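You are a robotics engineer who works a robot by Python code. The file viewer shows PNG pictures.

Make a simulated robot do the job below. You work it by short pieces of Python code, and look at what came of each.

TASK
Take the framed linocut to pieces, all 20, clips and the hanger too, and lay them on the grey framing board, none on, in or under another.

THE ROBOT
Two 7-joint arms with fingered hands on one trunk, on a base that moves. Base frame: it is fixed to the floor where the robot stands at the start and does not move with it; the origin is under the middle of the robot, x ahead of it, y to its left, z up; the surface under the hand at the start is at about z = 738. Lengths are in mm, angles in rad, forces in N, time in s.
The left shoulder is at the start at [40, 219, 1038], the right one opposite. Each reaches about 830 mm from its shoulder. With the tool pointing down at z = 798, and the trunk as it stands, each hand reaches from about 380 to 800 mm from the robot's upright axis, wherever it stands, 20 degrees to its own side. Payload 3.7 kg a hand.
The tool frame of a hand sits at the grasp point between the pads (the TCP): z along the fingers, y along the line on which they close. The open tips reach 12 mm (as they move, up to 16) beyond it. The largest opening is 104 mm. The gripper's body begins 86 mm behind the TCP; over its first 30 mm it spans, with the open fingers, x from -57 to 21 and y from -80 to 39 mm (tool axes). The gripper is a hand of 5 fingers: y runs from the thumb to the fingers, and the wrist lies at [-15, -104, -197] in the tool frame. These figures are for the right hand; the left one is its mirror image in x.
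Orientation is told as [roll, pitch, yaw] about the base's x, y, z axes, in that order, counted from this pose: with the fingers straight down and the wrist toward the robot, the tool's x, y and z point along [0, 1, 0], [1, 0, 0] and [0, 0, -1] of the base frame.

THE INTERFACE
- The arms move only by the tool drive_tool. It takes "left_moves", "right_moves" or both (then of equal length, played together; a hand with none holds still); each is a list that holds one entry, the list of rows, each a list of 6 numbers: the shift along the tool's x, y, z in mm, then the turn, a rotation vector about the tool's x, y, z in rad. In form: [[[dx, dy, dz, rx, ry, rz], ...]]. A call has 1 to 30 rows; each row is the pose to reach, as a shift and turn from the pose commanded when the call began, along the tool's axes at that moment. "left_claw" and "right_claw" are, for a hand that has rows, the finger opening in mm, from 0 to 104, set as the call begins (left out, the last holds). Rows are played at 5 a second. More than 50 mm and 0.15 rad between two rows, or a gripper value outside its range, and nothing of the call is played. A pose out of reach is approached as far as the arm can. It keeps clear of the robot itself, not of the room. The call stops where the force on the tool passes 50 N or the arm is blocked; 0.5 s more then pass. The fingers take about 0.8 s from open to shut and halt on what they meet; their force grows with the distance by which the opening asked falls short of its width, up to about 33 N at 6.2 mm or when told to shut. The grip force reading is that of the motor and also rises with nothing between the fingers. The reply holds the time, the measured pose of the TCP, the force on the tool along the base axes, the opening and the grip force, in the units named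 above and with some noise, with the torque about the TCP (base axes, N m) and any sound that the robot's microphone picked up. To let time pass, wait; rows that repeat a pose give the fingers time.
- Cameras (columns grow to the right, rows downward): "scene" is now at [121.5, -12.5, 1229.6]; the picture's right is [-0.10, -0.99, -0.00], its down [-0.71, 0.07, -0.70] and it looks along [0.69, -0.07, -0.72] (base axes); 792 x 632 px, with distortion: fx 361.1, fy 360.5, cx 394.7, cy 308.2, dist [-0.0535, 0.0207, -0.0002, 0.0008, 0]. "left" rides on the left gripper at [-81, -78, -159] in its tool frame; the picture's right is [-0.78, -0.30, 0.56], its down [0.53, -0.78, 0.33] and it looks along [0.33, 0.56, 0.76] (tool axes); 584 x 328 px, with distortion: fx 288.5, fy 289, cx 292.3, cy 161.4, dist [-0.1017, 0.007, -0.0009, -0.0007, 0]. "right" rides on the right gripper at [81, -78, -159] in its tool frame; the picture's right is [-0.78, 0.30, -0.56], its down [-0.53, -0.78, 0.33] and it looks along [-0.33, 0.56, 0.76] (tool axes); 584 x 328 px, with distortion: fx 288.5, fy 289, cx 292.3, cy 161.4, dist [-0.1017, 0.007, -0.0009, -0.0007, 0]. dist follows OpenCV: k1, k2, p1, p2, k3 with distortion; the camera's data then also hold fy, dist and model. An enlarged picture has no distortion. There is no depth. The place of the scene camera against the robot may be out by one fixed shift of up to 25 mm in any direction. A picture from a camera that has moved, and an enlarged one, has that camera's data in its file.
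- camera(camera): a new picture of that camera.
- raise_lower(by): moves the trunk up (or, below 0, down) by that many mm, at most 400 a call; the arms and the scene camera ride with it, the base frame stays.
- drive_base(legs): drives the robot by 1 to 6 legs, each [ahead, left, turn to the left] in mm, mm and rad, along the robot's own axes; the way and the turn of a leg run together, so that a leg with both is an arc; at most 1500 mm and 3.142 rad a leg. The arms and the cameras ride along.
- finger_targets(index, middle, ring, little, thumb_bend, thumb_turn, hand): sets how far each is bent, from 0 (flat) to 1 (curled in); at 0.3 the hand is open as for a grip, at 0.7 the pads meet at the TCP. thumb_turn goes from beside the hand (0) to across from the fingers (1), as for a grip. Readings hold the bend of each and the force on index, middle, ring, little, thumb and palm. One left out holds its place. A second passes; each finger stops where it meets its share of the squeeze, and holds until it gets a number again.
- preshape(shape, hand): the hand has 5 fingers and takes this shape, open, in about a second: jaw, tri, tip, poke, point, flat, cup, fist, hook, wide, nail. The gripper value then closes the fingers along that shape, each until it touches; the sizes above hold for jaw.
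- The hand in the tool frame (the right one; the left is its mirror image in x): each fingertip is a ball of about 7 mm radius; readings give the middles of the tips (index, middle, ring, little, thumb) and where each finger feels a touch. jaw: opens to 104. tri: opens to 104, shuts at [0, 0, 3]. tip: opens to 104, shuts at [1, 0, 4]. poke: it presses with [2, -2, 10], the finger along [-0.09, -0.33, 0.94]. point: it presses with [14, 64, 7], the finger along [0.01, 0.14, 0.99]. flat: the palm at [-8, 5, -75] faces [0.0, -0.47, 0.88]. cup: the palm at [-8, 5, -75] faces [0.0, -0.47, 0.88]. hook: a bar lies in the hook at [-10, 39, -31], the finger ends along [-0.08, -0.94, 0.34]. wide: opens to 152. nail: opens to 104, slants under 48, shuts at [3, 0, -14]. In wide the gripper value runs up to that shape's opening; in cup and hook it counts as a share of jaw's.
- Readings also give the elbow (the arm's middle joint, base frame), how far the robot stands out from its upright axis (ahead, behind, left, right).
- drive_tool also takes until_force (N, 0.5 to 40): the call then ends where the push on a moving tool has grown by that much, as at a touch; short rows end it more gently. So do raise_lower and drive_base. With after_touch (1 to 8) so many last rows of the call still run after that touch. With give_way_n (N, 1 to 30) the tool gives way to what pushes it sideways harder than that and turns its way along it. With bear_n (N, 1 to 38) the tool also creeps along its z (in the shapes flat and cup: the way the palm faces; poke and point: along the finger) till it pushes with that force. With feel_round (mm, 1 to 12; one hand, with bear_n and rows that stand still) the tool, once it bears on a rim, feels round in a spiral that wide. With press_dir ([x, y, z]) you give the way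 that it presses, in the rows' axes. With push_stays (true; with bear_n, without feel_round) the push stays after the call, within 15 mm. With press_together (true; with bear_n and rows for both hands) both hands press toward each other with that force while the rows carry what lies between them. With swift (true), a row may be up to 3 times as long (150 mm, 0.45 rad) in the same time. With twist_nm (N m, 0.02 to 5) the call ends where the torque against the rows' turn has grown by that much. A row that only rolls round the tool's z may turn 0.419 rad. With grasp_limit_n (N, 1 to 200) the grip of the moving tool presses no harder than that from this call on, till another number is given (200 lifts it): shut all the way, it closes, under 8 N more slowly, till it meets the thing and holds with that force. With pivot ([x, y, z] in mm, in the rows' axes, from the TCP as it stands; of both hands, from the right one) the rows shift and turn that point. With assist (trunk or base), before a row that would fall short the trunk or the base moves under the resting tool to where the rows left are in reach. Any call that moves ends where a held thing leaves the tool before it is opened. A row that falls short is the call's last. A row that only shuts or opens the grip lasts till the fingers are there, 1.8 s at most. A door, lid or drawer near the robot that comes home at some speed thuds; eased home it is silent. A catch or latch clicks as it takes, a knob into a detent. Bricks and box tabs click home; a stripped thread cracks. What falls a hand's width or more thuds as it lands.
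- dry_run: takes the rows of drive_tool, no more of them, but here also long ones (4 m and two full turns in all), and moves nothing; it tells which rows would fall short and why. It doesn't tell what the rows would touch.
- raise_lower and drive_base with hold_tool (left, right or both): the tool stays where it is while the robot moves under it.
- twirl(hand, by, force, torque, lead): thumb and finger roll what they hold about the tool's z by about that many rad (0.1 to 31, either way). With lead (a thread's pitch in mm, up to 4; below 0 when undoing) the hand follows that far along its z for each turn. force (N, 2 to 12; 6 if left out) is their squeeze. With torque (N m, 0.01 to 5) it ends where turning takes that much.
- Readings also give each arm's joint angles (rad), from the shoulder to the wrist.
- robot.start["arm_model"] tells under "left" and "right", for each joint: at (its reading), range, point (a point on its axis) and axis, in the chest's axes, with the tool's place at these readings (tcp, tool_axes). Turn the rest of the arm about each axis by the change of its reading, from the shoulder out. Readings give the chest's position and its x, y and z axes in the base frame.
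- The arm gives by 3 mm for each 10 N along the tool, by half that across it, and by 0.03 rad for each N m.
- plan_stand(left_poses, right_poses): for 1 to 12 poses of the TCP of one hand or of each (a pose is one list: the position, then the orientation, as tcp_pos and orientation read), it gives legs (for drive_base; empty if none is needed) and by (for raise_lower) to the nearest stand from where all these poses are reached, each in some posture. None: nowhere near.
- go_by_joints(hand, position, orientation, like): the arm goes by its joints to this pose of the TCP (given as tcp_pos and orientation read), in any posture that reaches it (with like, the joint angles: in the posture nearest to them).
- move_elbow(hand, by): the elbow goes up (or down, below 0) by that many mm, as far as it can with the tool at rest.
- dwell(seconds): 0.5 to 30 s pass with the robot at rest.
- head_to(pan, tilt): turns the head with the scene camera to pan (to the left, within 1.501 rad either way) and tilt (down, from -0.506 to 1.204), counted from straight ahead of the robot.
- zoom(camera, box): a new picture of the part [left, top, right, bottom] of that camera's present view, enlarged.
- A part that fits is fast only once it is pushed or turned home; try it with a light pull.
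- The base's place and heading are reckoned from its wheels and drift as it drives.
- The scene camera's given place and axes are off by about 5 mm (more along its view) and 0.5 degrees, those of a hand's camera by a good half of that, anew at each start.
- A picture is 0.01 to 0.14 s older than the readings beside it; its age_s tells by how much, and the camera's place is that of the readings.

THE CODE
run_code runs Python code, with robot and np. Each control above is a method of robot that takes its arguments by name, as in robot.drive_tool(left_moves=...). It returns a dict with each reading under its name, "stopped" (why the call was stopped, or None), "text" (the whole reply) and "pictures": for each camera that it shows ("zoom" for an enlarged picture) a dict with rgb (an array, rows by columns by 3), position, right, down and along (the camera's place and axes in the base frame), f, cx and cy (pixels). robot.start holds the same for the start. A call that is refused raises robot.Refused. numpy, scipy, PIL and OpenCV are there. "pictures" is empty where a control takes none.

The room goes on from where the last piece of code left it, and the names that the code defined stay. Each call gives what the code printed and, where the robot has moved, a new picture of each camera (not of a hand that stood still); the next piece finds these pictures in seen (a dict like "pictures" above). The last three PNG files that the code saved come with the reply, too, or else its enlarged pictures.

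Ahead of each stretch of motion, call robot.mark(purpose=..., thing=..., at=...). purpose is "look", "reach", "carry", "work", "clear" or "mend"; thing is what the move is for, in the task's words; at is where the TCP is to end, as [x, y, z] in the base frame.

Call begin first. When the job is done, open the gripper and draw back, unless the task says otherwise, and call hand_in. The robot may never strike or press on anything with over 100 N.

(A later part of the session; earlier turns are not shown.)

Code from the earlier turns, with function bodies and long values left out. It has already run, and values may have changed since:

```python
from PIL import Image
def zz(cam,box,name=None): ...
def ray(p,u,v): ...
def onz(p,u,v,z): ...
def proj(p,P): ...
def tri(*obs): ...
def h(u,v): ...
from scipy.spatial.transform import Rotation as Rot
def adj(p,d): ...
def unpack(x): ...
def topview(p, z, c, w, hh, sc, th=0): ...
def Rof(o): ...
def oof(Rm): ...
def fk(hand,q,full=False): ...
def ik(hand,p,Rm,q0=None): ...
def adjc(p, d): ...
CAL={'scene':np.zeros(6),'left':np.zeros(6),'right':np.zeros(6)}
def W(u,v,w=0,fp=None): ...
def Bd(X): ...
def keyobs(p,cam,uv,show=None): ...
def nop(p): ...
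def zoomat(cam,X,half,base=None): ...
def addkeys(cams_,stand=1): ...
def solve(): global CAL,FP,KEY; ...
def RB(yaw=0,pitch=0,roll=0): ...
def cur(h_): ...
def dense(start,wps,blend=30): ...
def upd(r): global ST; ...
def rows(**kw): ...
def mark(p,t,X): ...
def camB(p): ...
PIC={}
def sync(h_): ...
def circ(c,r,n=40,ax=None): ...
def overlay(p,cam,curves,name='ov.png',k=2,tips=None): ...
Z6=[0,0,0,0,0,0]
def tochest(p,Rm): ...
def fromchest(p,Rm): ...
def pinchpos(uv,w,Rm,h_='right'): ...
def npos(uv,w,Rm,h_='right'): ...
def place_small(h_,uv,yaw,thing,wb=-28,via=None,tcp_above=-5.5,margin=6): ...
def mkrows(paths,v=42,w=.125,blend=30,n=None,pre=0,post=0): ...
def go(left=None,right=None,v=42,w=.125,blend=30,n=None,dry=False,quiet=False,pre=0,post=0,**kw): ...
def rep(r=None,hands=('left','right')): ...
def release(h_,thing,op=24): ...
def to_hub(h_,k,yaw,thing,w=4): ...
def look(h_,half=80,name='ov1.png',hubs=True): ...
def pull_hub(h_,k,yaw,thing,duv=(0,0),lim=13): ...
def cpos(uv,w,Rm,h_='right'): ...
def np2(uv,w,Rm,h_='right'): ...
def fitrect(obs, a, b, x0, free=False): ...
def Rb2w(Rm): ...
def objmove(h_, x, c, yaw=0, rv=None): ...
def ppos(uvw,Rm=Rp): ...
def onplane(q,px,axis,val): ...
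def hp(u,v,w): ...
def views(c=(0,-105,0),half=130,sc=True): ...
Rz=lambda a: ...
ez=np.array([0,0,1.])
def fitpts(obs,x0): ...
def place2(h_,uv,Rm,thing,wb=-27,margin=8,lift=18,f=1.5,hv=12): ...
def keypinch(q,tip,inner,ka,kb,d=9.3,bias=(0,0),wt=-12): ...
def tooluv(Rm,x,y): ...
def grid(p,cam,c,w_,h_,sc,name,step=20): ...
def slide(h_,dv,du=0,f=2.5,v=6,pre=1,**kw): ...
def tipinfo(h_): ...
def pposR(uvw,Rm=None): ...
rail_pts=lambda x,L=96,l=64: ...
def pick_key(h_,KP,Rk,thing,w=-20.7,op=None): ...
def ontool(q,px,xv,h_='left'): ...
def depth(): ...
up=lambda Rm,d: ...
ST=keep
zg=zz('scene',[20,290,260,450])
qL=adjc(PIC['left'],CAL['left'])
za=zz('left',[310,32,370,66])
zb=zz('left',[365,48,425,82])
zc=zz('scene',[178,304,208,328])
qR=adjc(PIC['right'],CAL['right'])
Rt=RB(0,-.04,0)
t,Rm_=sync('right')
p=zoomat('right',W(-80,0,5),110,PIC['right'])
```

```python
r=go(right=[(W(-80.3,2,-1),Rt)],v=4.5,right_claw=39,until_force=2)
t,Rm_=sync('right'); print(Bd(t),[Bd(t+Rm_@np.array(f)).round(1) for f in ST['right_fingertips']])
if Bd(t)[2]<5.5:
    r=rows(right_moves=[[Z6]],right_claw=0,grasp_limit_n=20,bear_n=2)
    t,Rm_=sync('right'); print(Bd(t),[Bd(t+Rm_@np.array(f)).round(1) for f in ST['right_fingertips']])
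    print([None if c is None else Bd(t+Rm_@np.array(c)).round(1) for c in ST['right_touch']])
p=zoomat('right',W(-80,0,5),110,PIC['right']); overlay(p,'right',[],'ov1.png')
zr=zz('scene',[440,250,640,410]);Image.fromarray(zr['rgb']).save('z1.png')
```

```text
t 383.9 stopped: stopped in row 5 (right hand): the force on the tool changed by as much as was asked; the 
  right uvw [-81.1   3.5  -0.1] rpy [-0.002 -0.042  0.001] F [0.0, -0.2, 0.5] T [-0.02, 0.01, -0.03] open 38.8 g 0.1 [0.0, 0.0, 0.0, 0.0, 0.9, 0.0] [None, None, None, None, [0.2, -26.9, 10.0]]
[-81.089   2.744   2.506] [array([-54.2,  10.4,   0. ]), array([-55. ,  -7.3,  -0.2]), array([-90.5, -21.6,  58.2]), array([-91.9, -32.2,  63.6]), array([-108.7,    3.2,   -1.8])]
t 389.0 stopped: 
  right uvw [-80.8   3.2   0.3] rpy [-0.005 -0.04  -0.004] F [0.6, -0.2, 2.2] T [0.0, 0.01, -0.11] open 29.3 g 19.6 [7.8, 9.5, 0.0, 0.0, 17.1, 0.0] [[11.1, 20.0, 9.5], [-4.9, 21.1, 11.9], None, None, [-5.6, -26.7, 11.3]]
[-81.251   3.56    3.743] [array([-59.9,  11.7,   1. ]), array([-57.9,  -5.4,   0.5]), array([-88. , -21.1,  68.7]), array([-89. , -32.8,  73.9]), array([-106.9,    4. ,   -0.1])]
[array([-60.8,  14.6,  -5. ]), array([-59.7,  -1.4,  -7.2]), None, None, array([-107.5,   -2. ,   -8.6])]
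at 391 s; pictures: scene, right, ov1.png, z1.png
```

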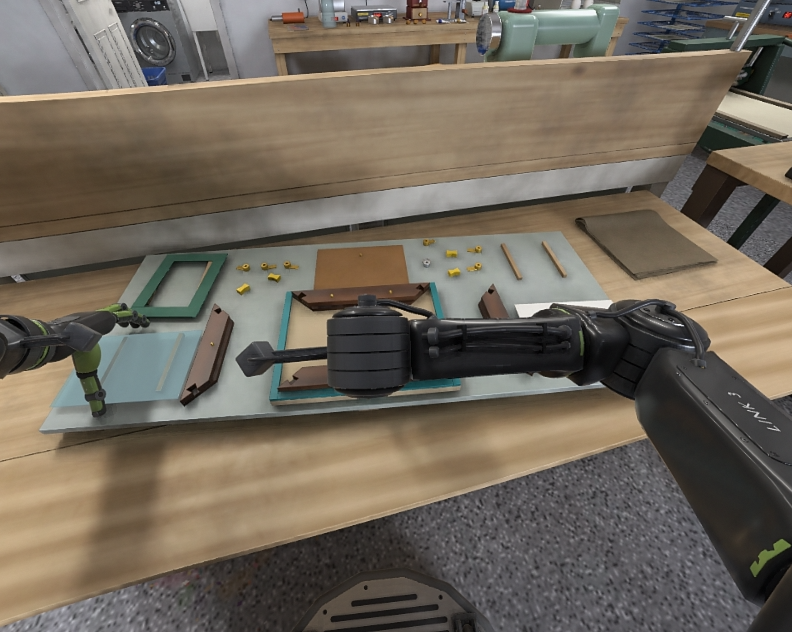

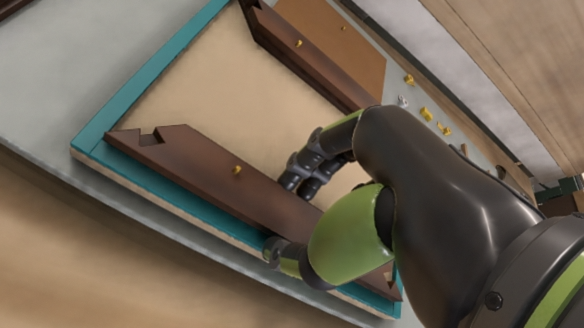

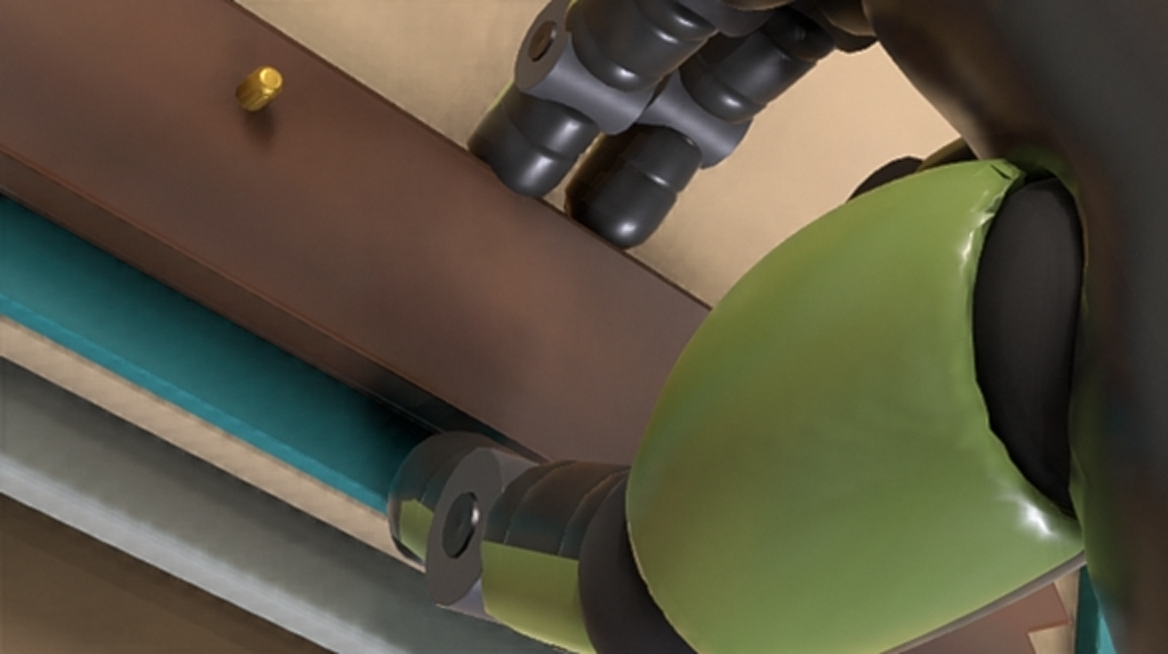

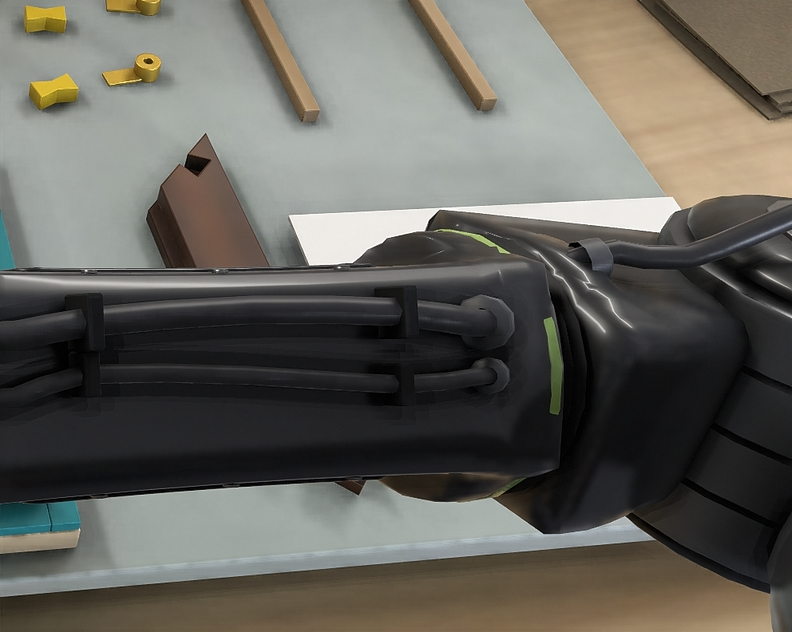

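```python
t,Rm_=sync('right'); Rn=RB(0,.0,0)
mark('mend','near long rail',np2((-80.5,0),-8,Rn))
r=go(right=[(t+[0,0,9],Rn)],v=5,pre=1,right_claw=46)
r=upd(robot.preshape(shape='nail',hand='right'))
sync('right')
r=go(right=[(np2((-80.5,0),8,Rn),Rn)],v=3,n=3,post=1,right_claw=42)
t,Rm_=sync('right'); print(Bd(t),ST['right_fingertips'],[Bd(t+Rm_@np.array(f)).round(1) for f in ST['right_fingertips']])
p=zoomat('right',W(-80,0,5),110,PIC['right']); overlay(p,'right',[np.array([W(-96,-30),W(-96,30),W(-64,30),W(-64,-30)])],'ov1.png',tips='right')
```

```text
t 395.3 stopped: 
  right uvw [-78.2   3.    9.1] rpy [-0.003 -0.005 -0.001] F [0.1, 0.7, 0.7] T [-0.02, 0.01, -0.02] open 47.0 g 0.0 [0.0, 0.0, 0.0, 0.0, 0.1, 0.1] 
t 398.3 stopped: 
  right uvw [-78.6  -2.7  -0.6] rpy [0.004 0.006 0.001] F [0.1, 0.0, -0.1] T [-0.01, 0.01, -0.04] open 39.3 g 0.1 [0.1, 0.0, 0.0, 0.0, 0.0, 0.0] 
[-81.519  -2.726   0.515] [[2.5, 23.1, -14.7], [-9.2, -3.3, -49.5], [-25.6, -7.1, -56.7], [-36.0, -7.7, -63.3], [1.5, -28.3, -13.7]] [array([-58.4,  -0.3,  15.1]), array([-84.6, -12.2,  50. ]), array([-88.4, -28.6,  57.1]), array([-89. , -39.1,  63.6]), array([-109.8,   -1.3,   14.3])]
at 398 s; pictures: scene, right, ov1.png
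```

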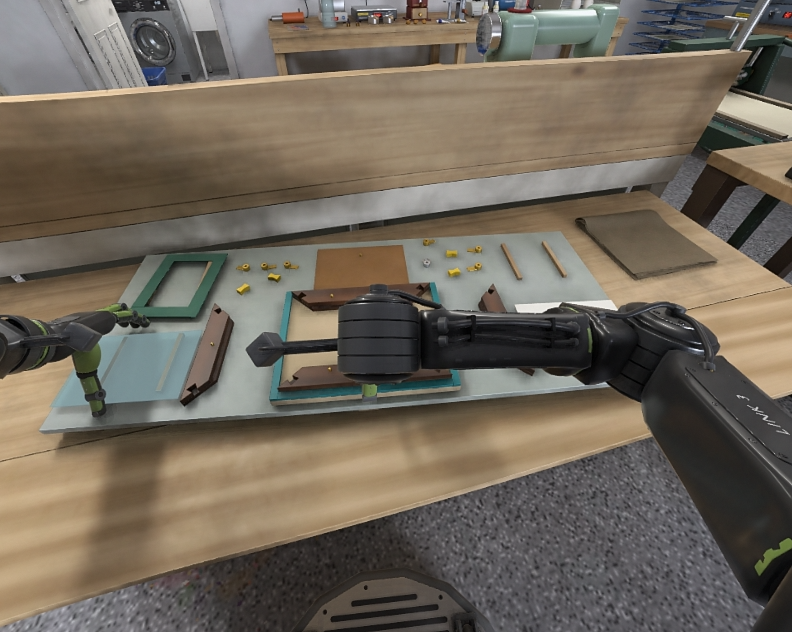

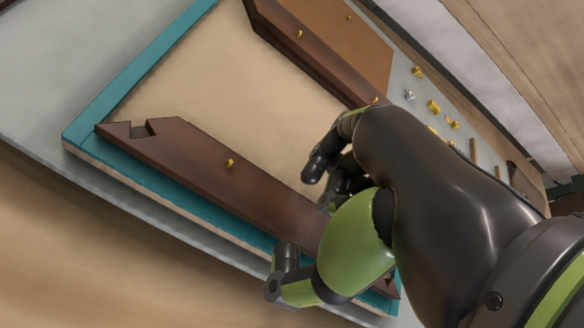

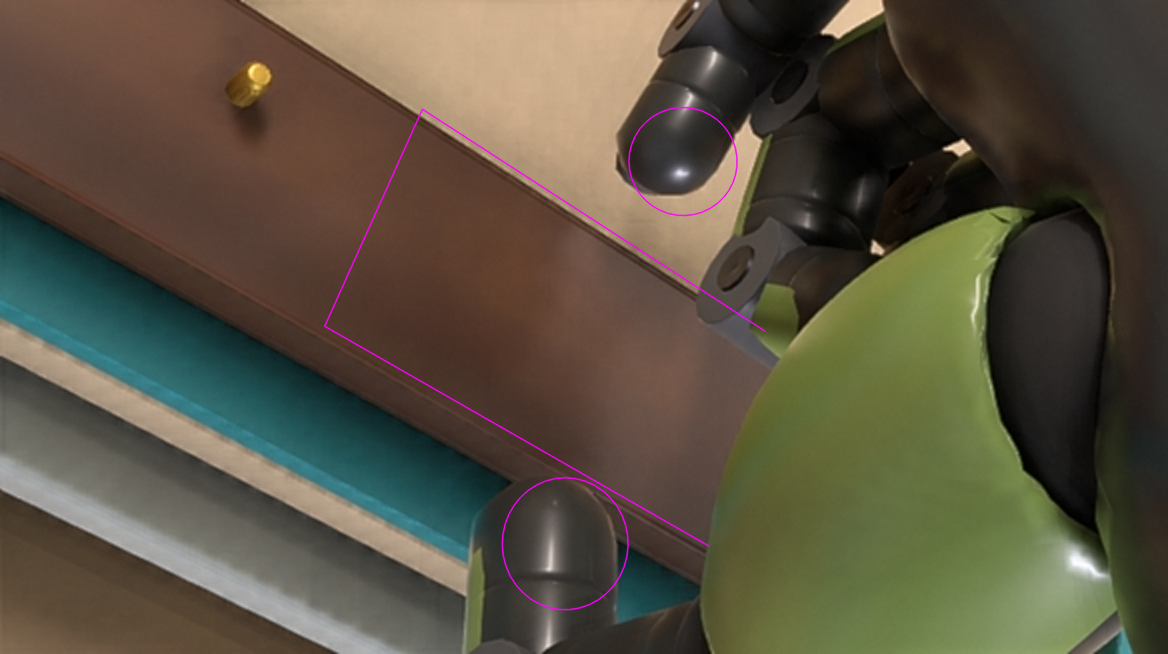

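```python
Rn=RB(0,.01,0)
r=go(right=[(np2((-79.3,0),3,Rn),Rn),(np2((-79.3,0),-11,Rn),Rn)],v=4,blend=2,until_force=2)
t,Rm_=sync('right'); b=Bd(t+Rm_@np.array([3.1,-.8,-5.8])); print(b,[Bd(t+Rm_@np.array(f)).round(1) for f in ST['right_fingertips']])
if b[2]<-5.5:
    mark('work','near long rail',t)
    r=rows(right_moves=[[Z6]],right_claw=0,grasp_limit_n=25)
    t,Rm_=sync('right'); print(Bd(t),[Bd(t+Rm_@np.array(f)).round(1) for f in ST['right_fingertips']])
    print([None if c is None else Bd(t+Rm_@np.array(c)).round(1) for c in ST['right_touch']])
p=zoomat('right',W(-80,0,5),110,PIC['right']); overlay(p,'right',[],'ov1.png')
sync('left');p2=zoomat('left',W(-80,0,0),50,PIC['left']); overlay(p2,'left',[],'ov2.png')
```

```text
t 399.6 stopped: 
  right uvw [-76.6  -2.8 -18.1] rpy [-0.006  0.006  0.002] F [0.7, -0.3, -0.3] T [0.01, -0.02, 0.0] open 41.6 g 0.1 [0.1, 0.0, 0.0, 0.0, 0.2, 0.0] 
[-77.727  -0.113 -10.154] [array([-48.9,  -2.3,  -1.9]), array([-80.6, -12.1,  31.4]), array([-82.8, -27.6,  39.9]), array([-84.1, -38.8,  46.2]), array([-106. ,   -1.6,   -0.8])]
t 400.9 stopped: 
  right uvw [-76.5  -2.8 -18.5] rpy [-0.004  0.005  0.001] F [-0.4, 0.0, -0.6] T [0.01, 0.01, -0.02] open 31.8 g 24.9 [21.0, 0.0, 0.0, 0.1, 20.7, 0.0] [[-2.2, 17.5, -6.8], None, None, None, [-0.6, -20.5, -10.4]]
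  > right_mean force: [0.39, 0.27, 0.34]
[-76.703  -3.414 -15.37 ] [array([-54.3,  -0.1,  -1.7]), array([-80.2, -12.1,  37.3]), array([-83.4, -27.4,  46. ]), array([-83.9, -38.9,  52.1]), array([-101.4,   -1.2,    0.3])]
[array([-59.2,  -5.6,  -8.6]), None, None, None, array([-97.1,  -4. ,  -4.9])]
at 401 s; pictures: scene, right, ov1.png, ov2.png
```

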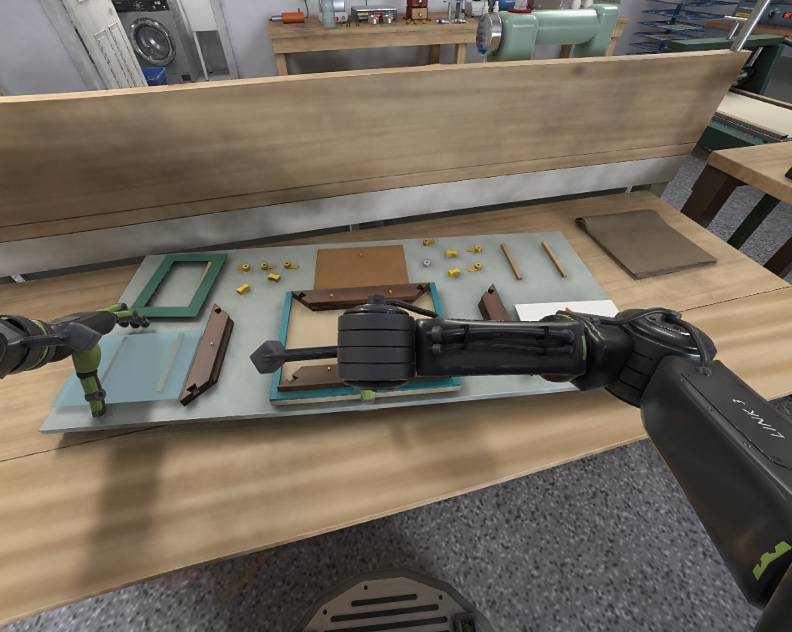

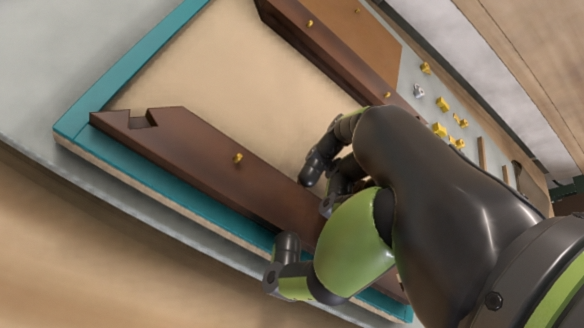

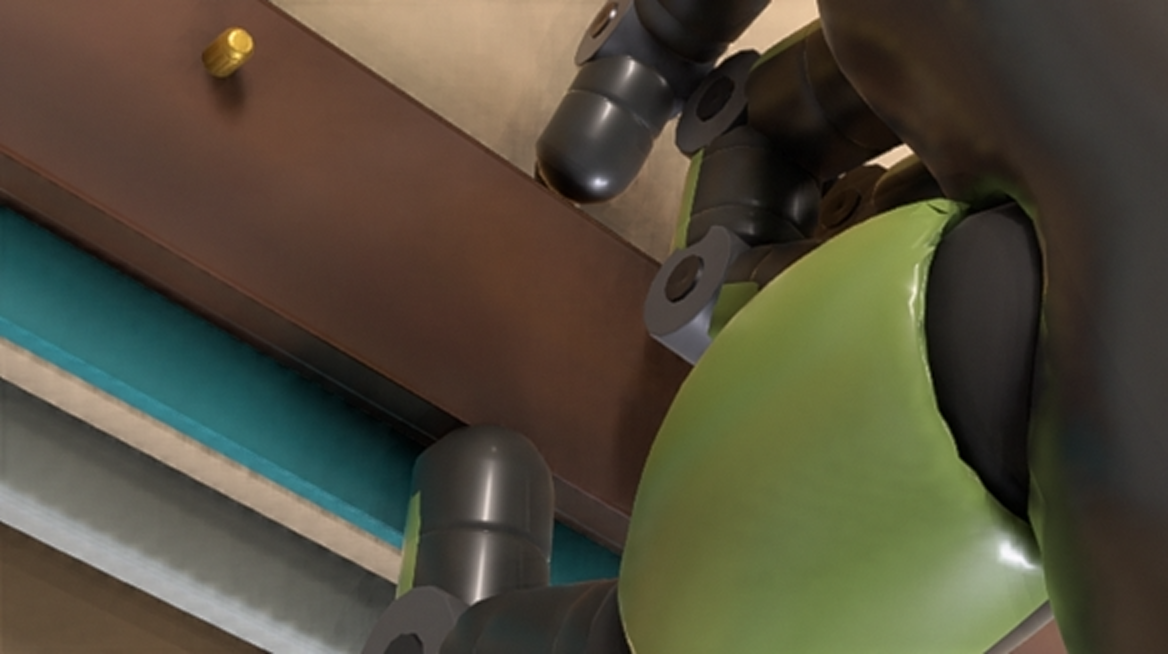

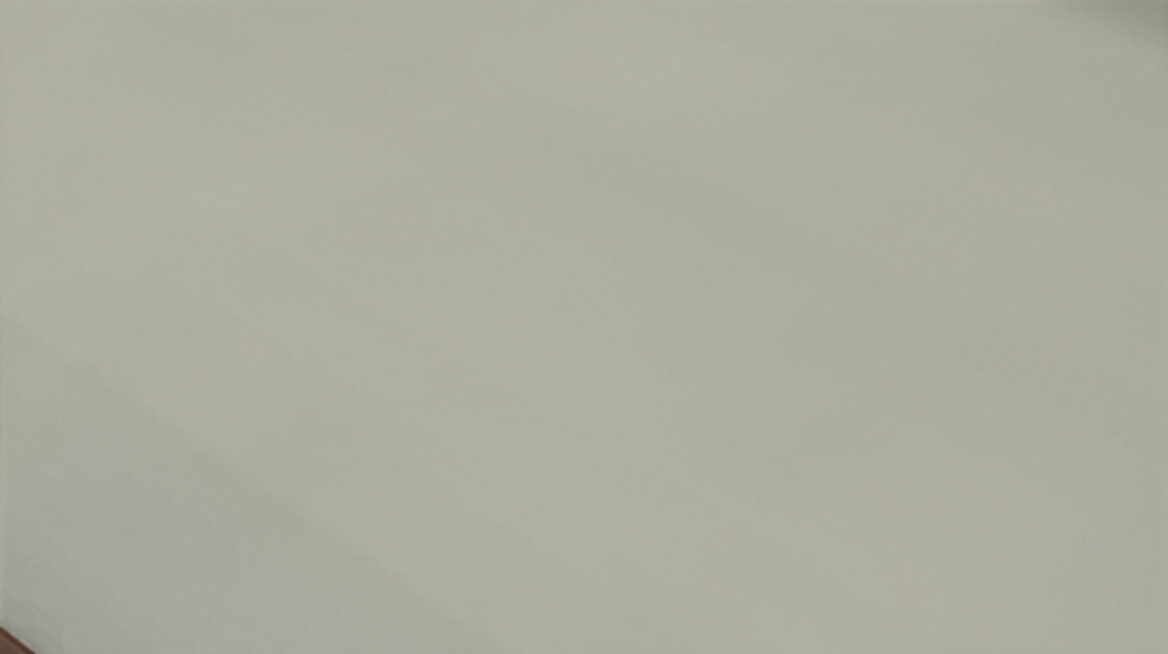

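```python
t,Rm_=sync('right'); mark('carry','near long rail',W(0,-169,-27))
r=go(right=[(t+[0,0,18],None)],v=4.5,until_force=6)
t,Rm_=sync('right'); print(Bd(t),[None if c is None else np.round(c,1) for c in ST['right_touch']])
Image.fromarray(PIC['right']['rgb']).resize((1168,656),Image.BICUBIC).save('r.png')
zr=zz('scene',[260,270,560,420]);Image.fromarray(zr['rgb']).save('z1.png');print(zr['rgb'].shape)
```

```text
t 402.3 stopped: 
  right uvw [-76.9  -2.8   0.1] rpy [-0.004  0.005  0.001] F [0.0, 0.2, -0.5] T [0.02, -0.01, -0.01] open 31.4 g 24.9 [20.9, 0.0, 0.0, 0.0, 21.2, 0.0] [[-1.1, 18.5, -7.2], None, None, None, [0.6, -19.3, -8.9]]
[-76.536  -3.915   1.181] [array([-1.1, 18.5, -7.2]), None, None, None, array([  0.6, -19.3,  -8.9])]
(632, 792, 3)
at 402 s; pictures: scene, right, r.png, z1.png
```

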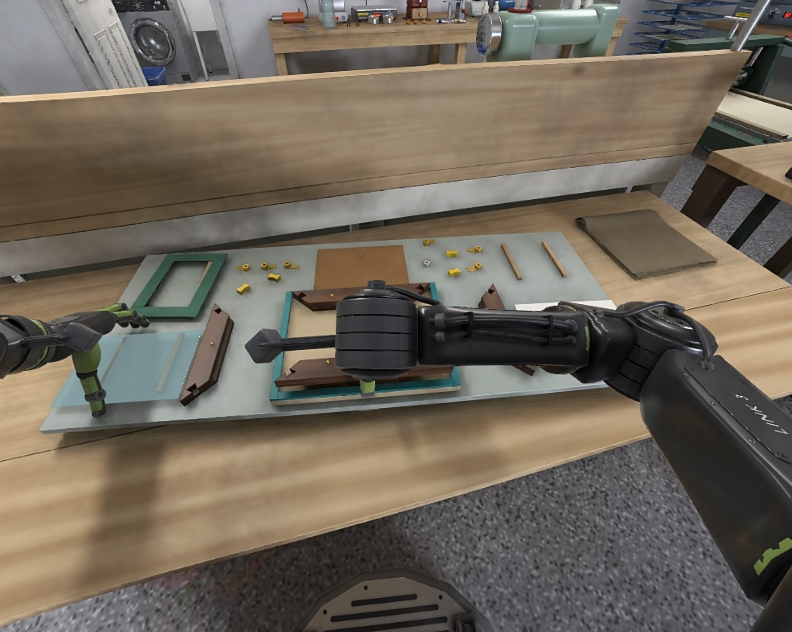

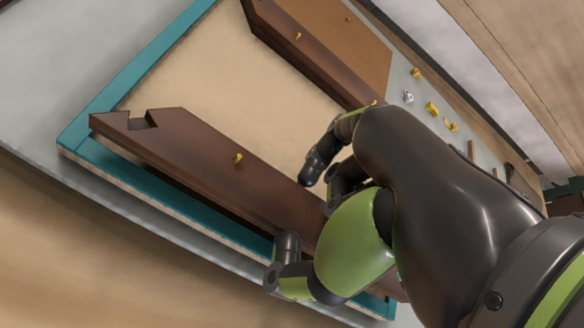

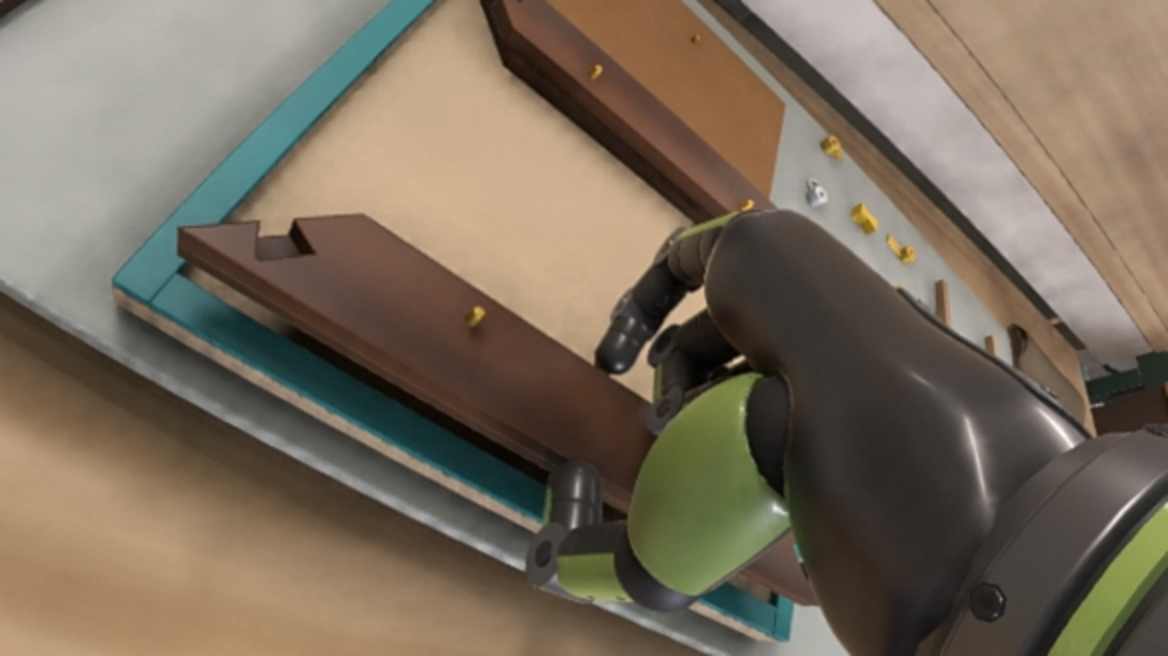

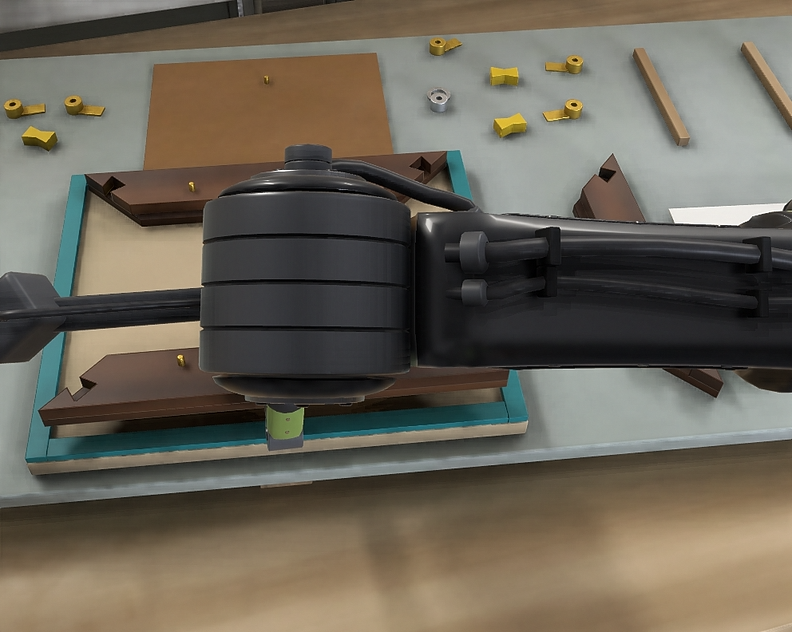

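```python
qs=adjc(zr,CAL['scene']);qR=adjc(PIC['right'],CAL['right'])
obs=[(qR,(-16,121.5,0),h(178,228)),(qR,(-16,121.5,-15),h(179,254)),(qR,(16,89.5,0),h(363,213)),(qR,(5.2,50,6.6),h(479,311)),
(qs,(-16,121.5,0),(39,410)),(qs,(-16,121.5,-15),(45,426)),(qs,(16,89.5,0),(107,355)),(qs,(5.2,50,6.6),(180,357)),(qs,(-16,-121.5,-15),(507,385))]
xr,res=fitpts(obs,np.array([-80,0,17,0,0,0.]));print(xr.round(3),res)
print('short',onplane(qs,(613,153),2,-12).round(1),onplane(qs,(586,184),2,-12).round(1),onplane(qs,(574,207),2,-20.5).round(1),onplane(qs,(716,398),2,-27).round(1))
print('key',[onplane(qs,px,2,-27).round(1) for px in[(500,138),(526,131)]],'jig',onplane(qs,(528,420),2,-10).round(1),onplane(qs,(459,151),2,-10).round(1))
tL,RL=sync('left');tR,RR=sync('right')
pm=objmove('right',xr,(-45,-90,19),np.pi/4); pe=objmove('right',xr,(1,-171,16),np.pi/2); pd=objmove('right',xr,(1,-171,4),np.pi/2)
RnL=RB(0,0,0)
pathL=[(tL+[0,0,34],None),(W(60,215,30),RnL),(np2((80,0),22,RnL,'left'),RnL)]
print(go(right=[pm,pe,pd],left=pathL,v=36,w=.11,blend=15,dry=True))
m=mkrows({'right':[pm,pe,pd],'left':pathL},v=36,w=.11,blend=15);print(len(m['left_moves'][0]))
```

```text
[-80.021   0.637  17.541  -0.024   0.038  -0.006] [ 0.8 -0.3  0.4  0.7  1.   0.6  0.4  0.6 -1.   0.1 -0.2  0.4 -0.2 -0.1 -1.2 -0.1 -0.7  0. ]
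short [  96.1 -239.8  -12. ] [  67.5 -212.8  -12. ] [  55.  -202.8  -20.5] [ -95.8 -246.7  -27. ]
key [array([ 135.9, -169.7,  -27. ]), array([ 141.8, -190.4,  -27. ])] jig [-109.9 -132.5  -10. ] [ 106.2 -132.8  -10. ]
every row is in reach
left fingertips at the last pose, as now bent (base frame): [[723.0, -191.0, 824.0], [723.0, -174.0, 823.0], [722.0, -157.0, 827.0], [715.0, -142.0, 848.0], [567.0, -198.0, 824.0]]
right fingertips at the last pose, as now bent (base frame): [[578.0, -346.0, 799.0], [594.0, -371.0, 843.0], [610.0, -372.0, 849.0], [622.0, -373.0, 853.0], [584.0, -394.0, 799.0]]
18
at 402 s; pictures: scene
```

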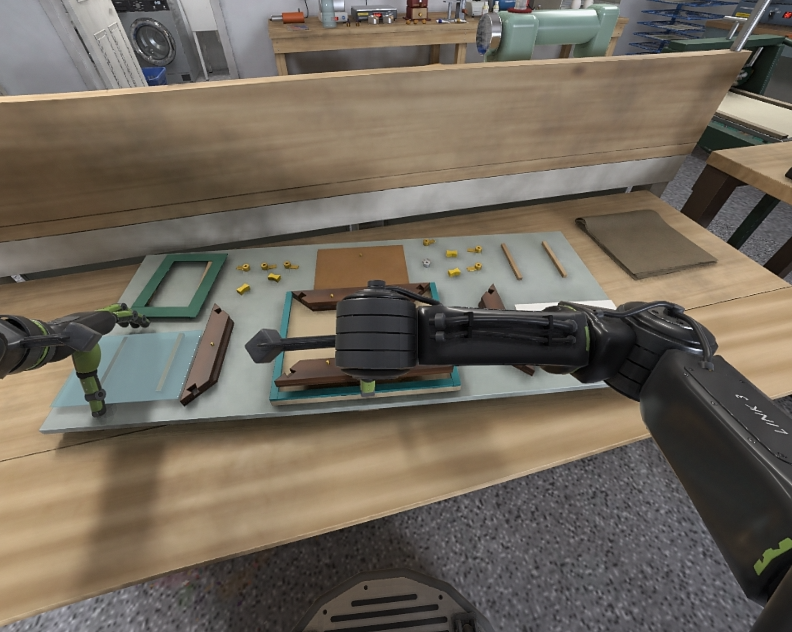

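```python
rv=xr[3:6]*np.array([.4,.6,0])
pm=objmove('right',xr,(-45,-90,19),np.pi/4,rv); pe=objmove('right',xr,(1,-170.5,16),np.pi/2,rv); pd=objmove('right',xr,(1,-170.5,5),np.pi/2,rv)
mark('carry','near long rail',pd[0]-17*ez)
r=go(right=[pm,pe,pd],left=pathL,v=36,w=.11,blend=15)
sync('left');t,Rm_=sync('right');print(Bd(t))
zr=zz('scene',[420,270,580,398]);Image.fromarray(zr['rgb']).save('z1.png')
Image.fromarray(PIC['right']['rgb']).resize((1168,656),Image.BICUBIC).save('r.png')
Image.fromarray(PIC['left']['rgb']).resize((1168,656),Image.BICUBIC).save('l.png')
```

```text
t 407.1 stopped: 
  left uvw [83.3  3.4 16.2] rpy [ 0.002  0.    -0.002] F [-0.1, 0.4, -0.2] T [0.01, -0.03, -0.02] open 141.1 g 0.0 [0.0, 0.0, 0.0, 0.0, 0.0, 0.0] 
  right uvw [   5.3 -167.5  -13.9] rpy [ 0.018 -0.012  1.576] F [0.4, 0.4, -0.7] T [0.0, 0.02, 0.02] open 24.4 g 25.1 [21.4, 0.1, 0.0, 0.0, 21.1, 0.1] [[11.6, 15.2, -6.2], None, None, None, [7.9, -16.2, -9.2]]
[   3.274 -167.873  -10.751]
at 407 s; pictures: scene, right, left, z1.png, r.png, l.png
```

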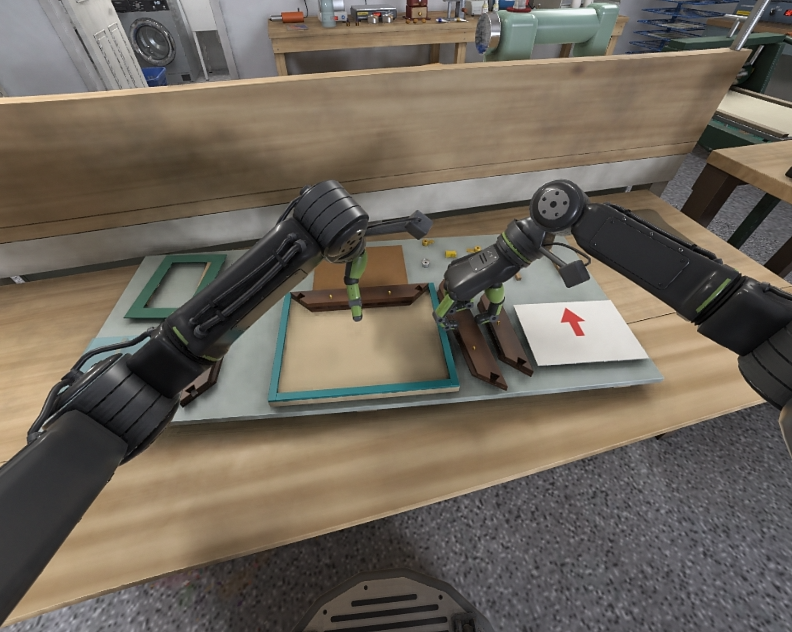

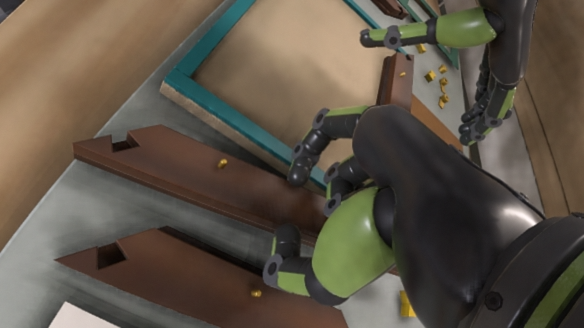

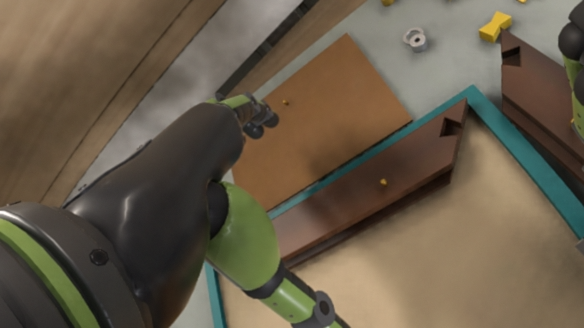

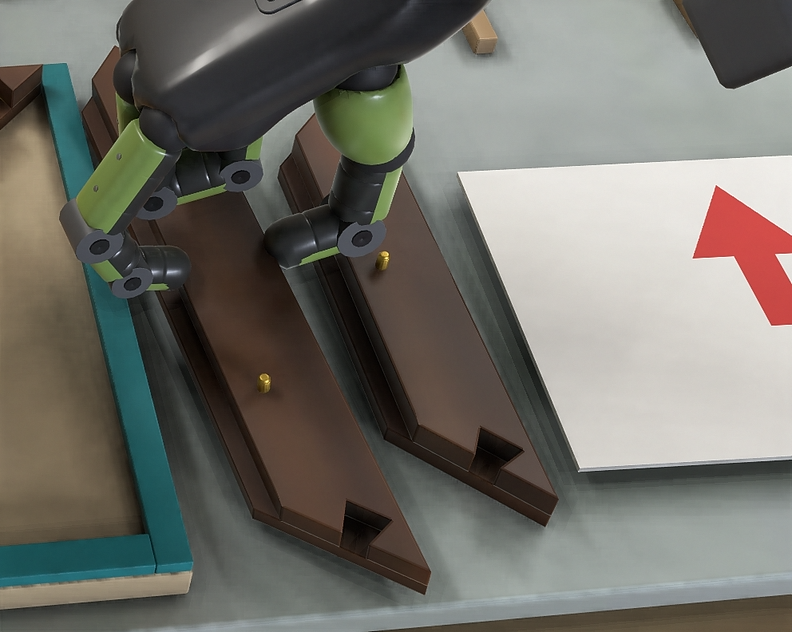

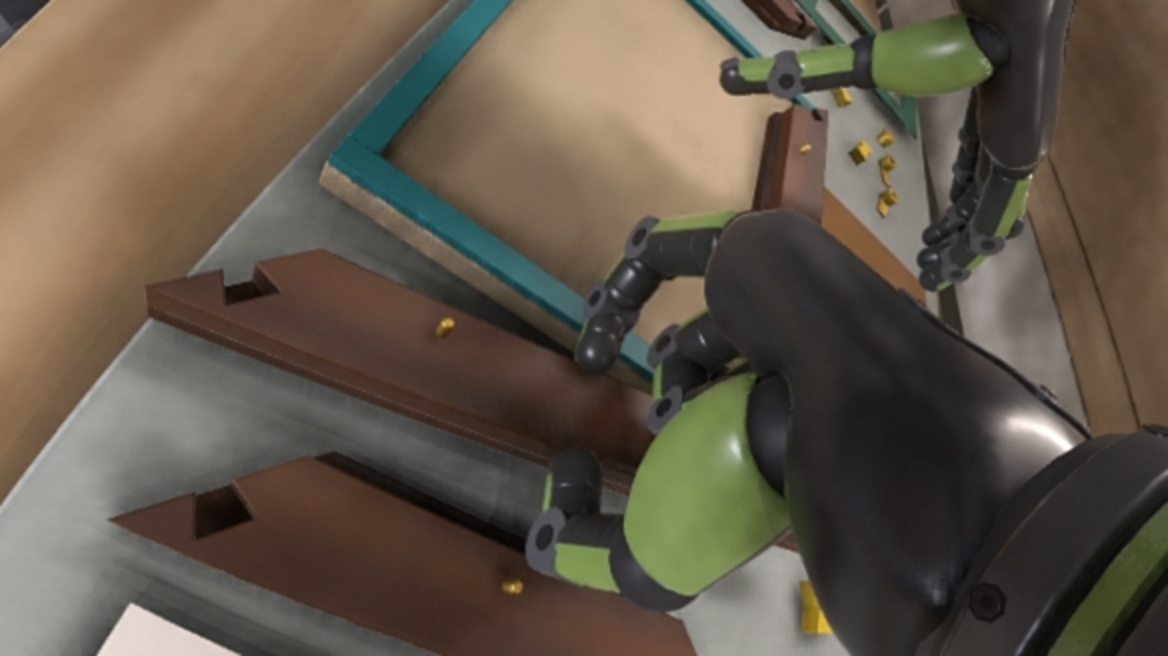

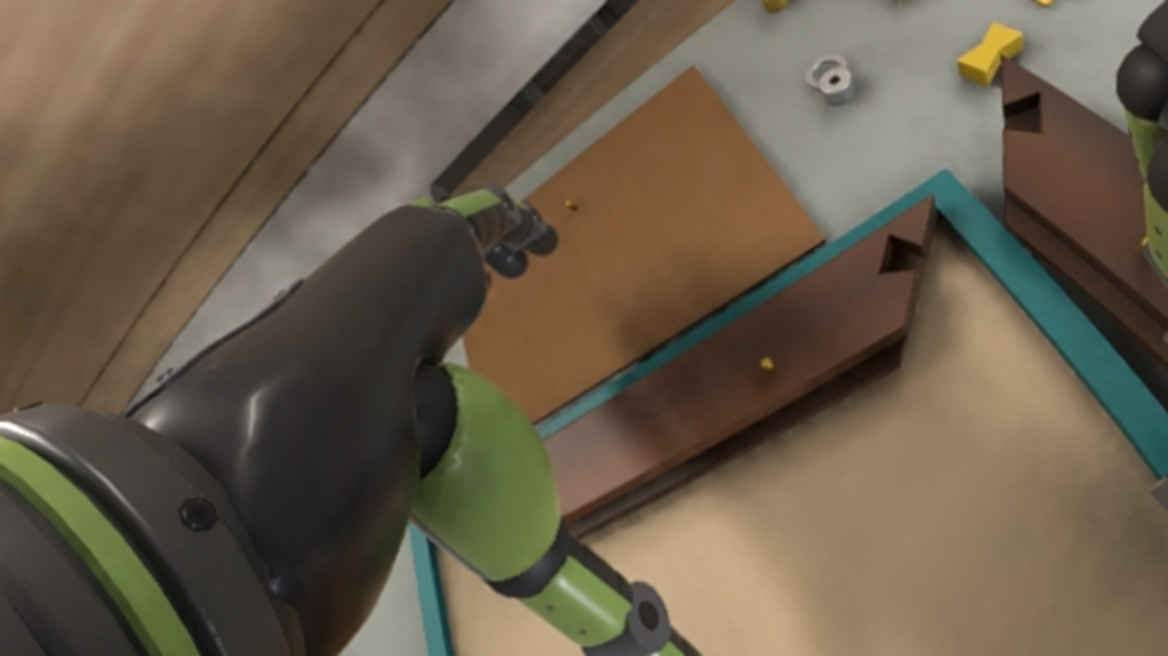

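```python
qs=adjc(zr,CAL['scene']);qR=adjc(PIC['right'],CAL['right']);qL=adjc(PIC['left'],CAL['left'])
obs=[(qR,(-16,121.5,0),h(146,287)),(qR,(-16,121.5,-15),h(149,318)),(qR,(16,89.5,0),h(322,249)),(qR,(5.2,50,6.6),h(449,323)),
(qs,(-16,121.5,0),(431,570)),(qs,(-16,121.5,-15),(425,595)),(qs,(16,89.5,0),(283,505)),(qs,(5.2,50,6.6),(264,377)),(qL,(-16,-121.5,0),h(1004,58)),(qL,(16,-89.5,0),h(1005,192))]
xr,res=fitpts(obs,np.array([0,-170,5,0,0,1.65]));print(xr.round(3),res,Rot.from_rotvec(xr[3:]).as_euler('xyz').round(3))
for n,a,b in[('thumb knuckle',(362,238),(543,537)),('index dip',(132,284),(595,303)),('pin',(383,254),(510,587))]:
    X,e=tri((qs,*a),(qR,*h(*b))); print(n,Bd(X).round(1),e)
t,Rm_=cur('right');print([Bd(t+Rm_@np.array(f)).round(1) for f in ST['right_fingertips']])
print('key',[onplane(qL,h(*px),2,-19).round(1) for px in[(959,62),(986,73),(1022,35),(995,23)]])
zp=zz('scene',[528,352,558,376]);Image.fromarray(zp['rgb']).save('z1.png')
zb=zz('left',[385,105,425,128]);Image.fromarray(zb['rgb']).resize((1168,672),Image.BICUBIC).save('ov1.png')
zq=zz('right',[40,290,100,324]);Image.fromarray(zq['rgb']).resize((1168,662),Image.BICUBIC).save('ov2.png')
```

```text
[  -3.616 -166.388   -0.76    -0.174    0.068    1.706] [ 1.9 -0.7  1.5 -0.5  2.2 -0.   1.7 -0.2  1.7  1.5  1.9  1.   0.8  1.5  2.1  0.7 -0.4 -0.1  0.3  0.4] [-0.056  0.155  1.706]
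thumb knuckle [  -6.3 -210.     7. ] [1.71, 1.71]
index dip [ -15.3 -132.7    3.8] [1.34, 1.34]
pin [  -2.7 -221.9   -7.4] [2.79, 2.79]
[array([  -6.3, -147.9,    3. ]), array([  13.3, -169.9,   47.8]), array([  29.6, -172.1,   53.2]), array([  42.4, -174.7,   58.7]), array([   0.6, -189. ,    4. ])]
key [array([ 147.1, -167.9,  -19. ]), array([ 136.1, -171. ,  -19. ]), array([ 140.8, -190.1,  -19. ]), array([ 152.4, -187.8,  -19. ])]
at 407 s; pictures: z1.png, ov1.png, ov2.png
```

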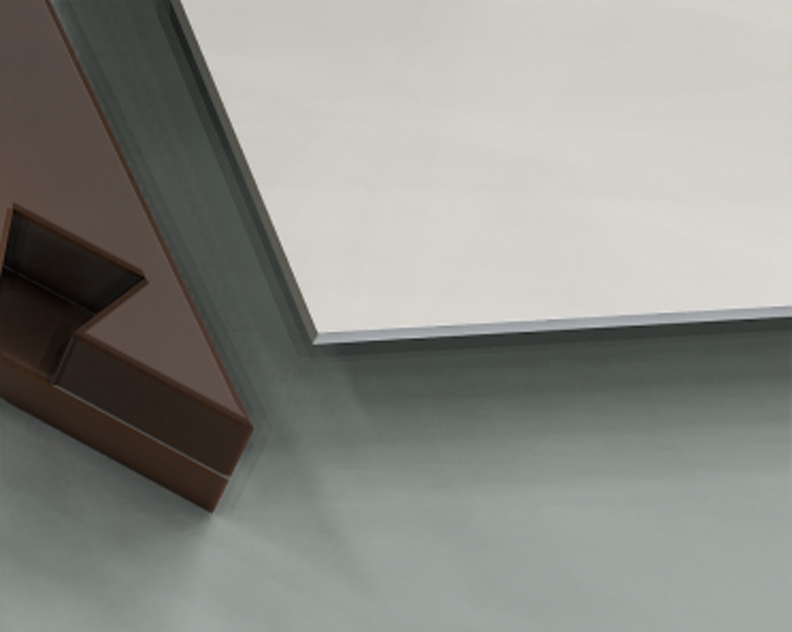

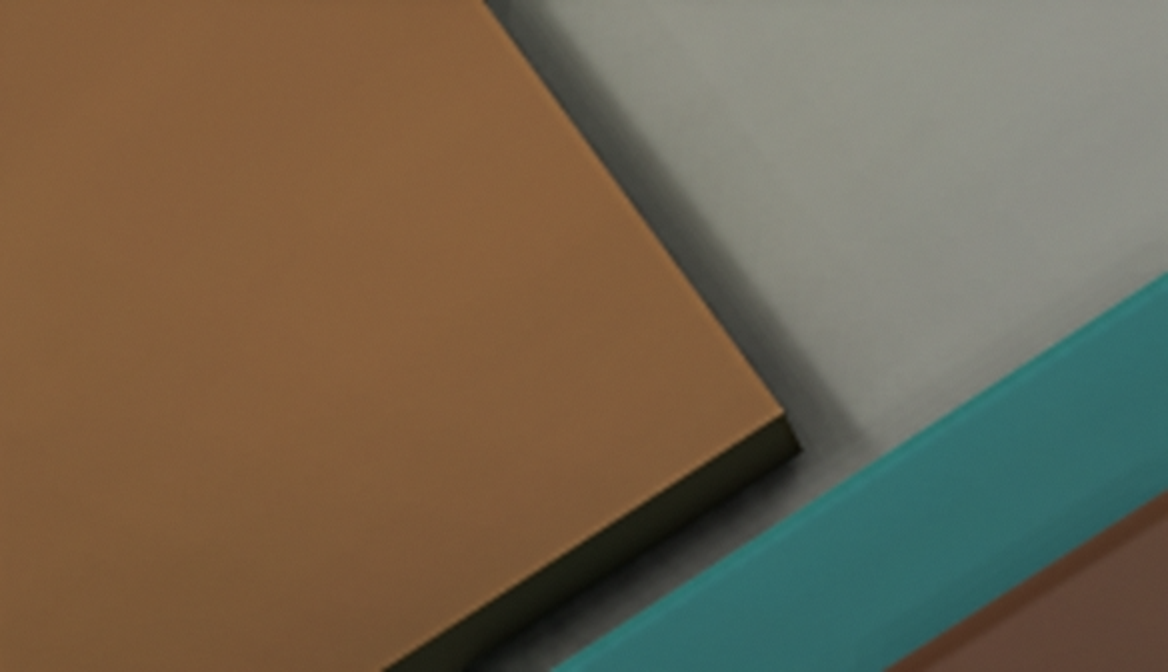

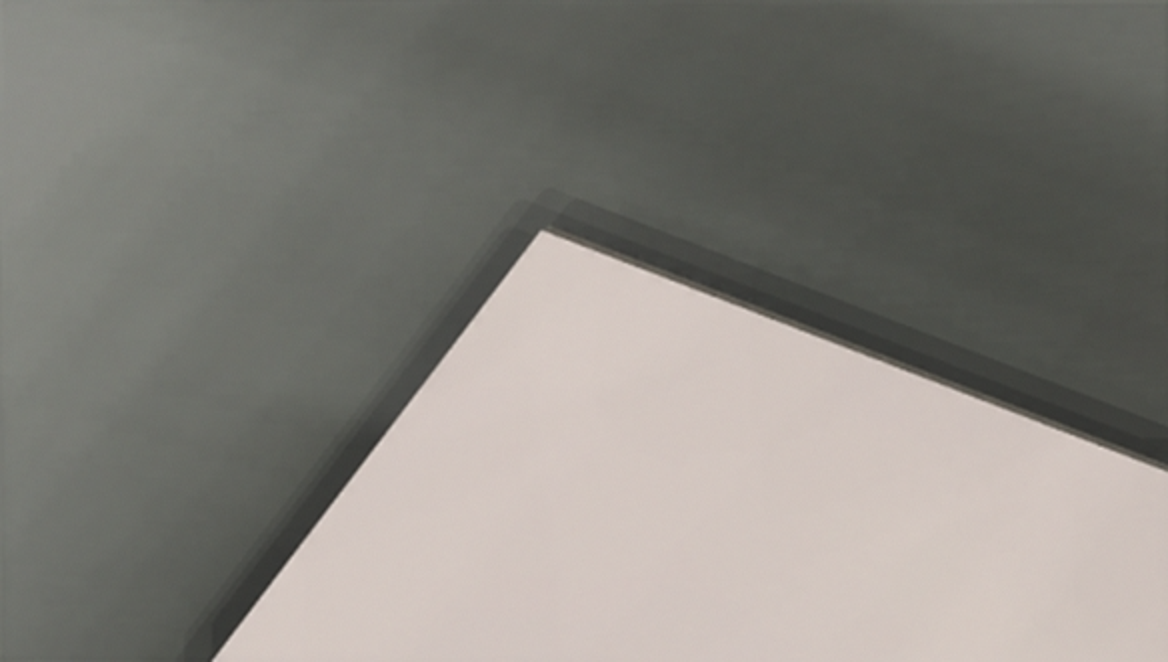

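```python
t,Rm_=sync('right')
rv=np.array([0,.11,0])
p1=objmove('right',xr,(11.5,-171.5,0),np.pi/2,rv); p2=objmove('right',xr,(11.5,-171.5,-14),np.pi/2,rv)
mark('carry','near long rail',p2[0])
r=go(right=[p1,p2],v=4,w=.045,blend=3,until_force=2.5)
t,Rm_=sync('right');print(Bd(t),Bd(p2[0]))
zr=zz('scene',[420,270,580,398]);Image.fromarray(zr['rgb']).save('z1.png')
Image.fromarray(PIC['right']['rgb']).resize((1168,656),Image.BICUBIC).save('r.png')
```

```text
t 409.3 stopped: stopped in row 8 (right hand): the force on the tool changed by as much as was asked; the 
  right uvw [  19.3 -171.7  -21. ] rpy [ 0.075 -0.044  1.441] F [-0.2, -1.5, -0.3] T [-0.01, 0.03, 0.18] open 24.0 g 25.0 [22.0, 0.0, 0.0, 0.1, 23.1, 0.0] [[3.7, 15.5, -6.6], None, None, None, [4.0, -16.4, -7.1]]
[  19.133 -171.272  -21.108] [  17.545 -173.484  -24.441]
at 409 s; pictures: scene, right, z1.png, r.png
```

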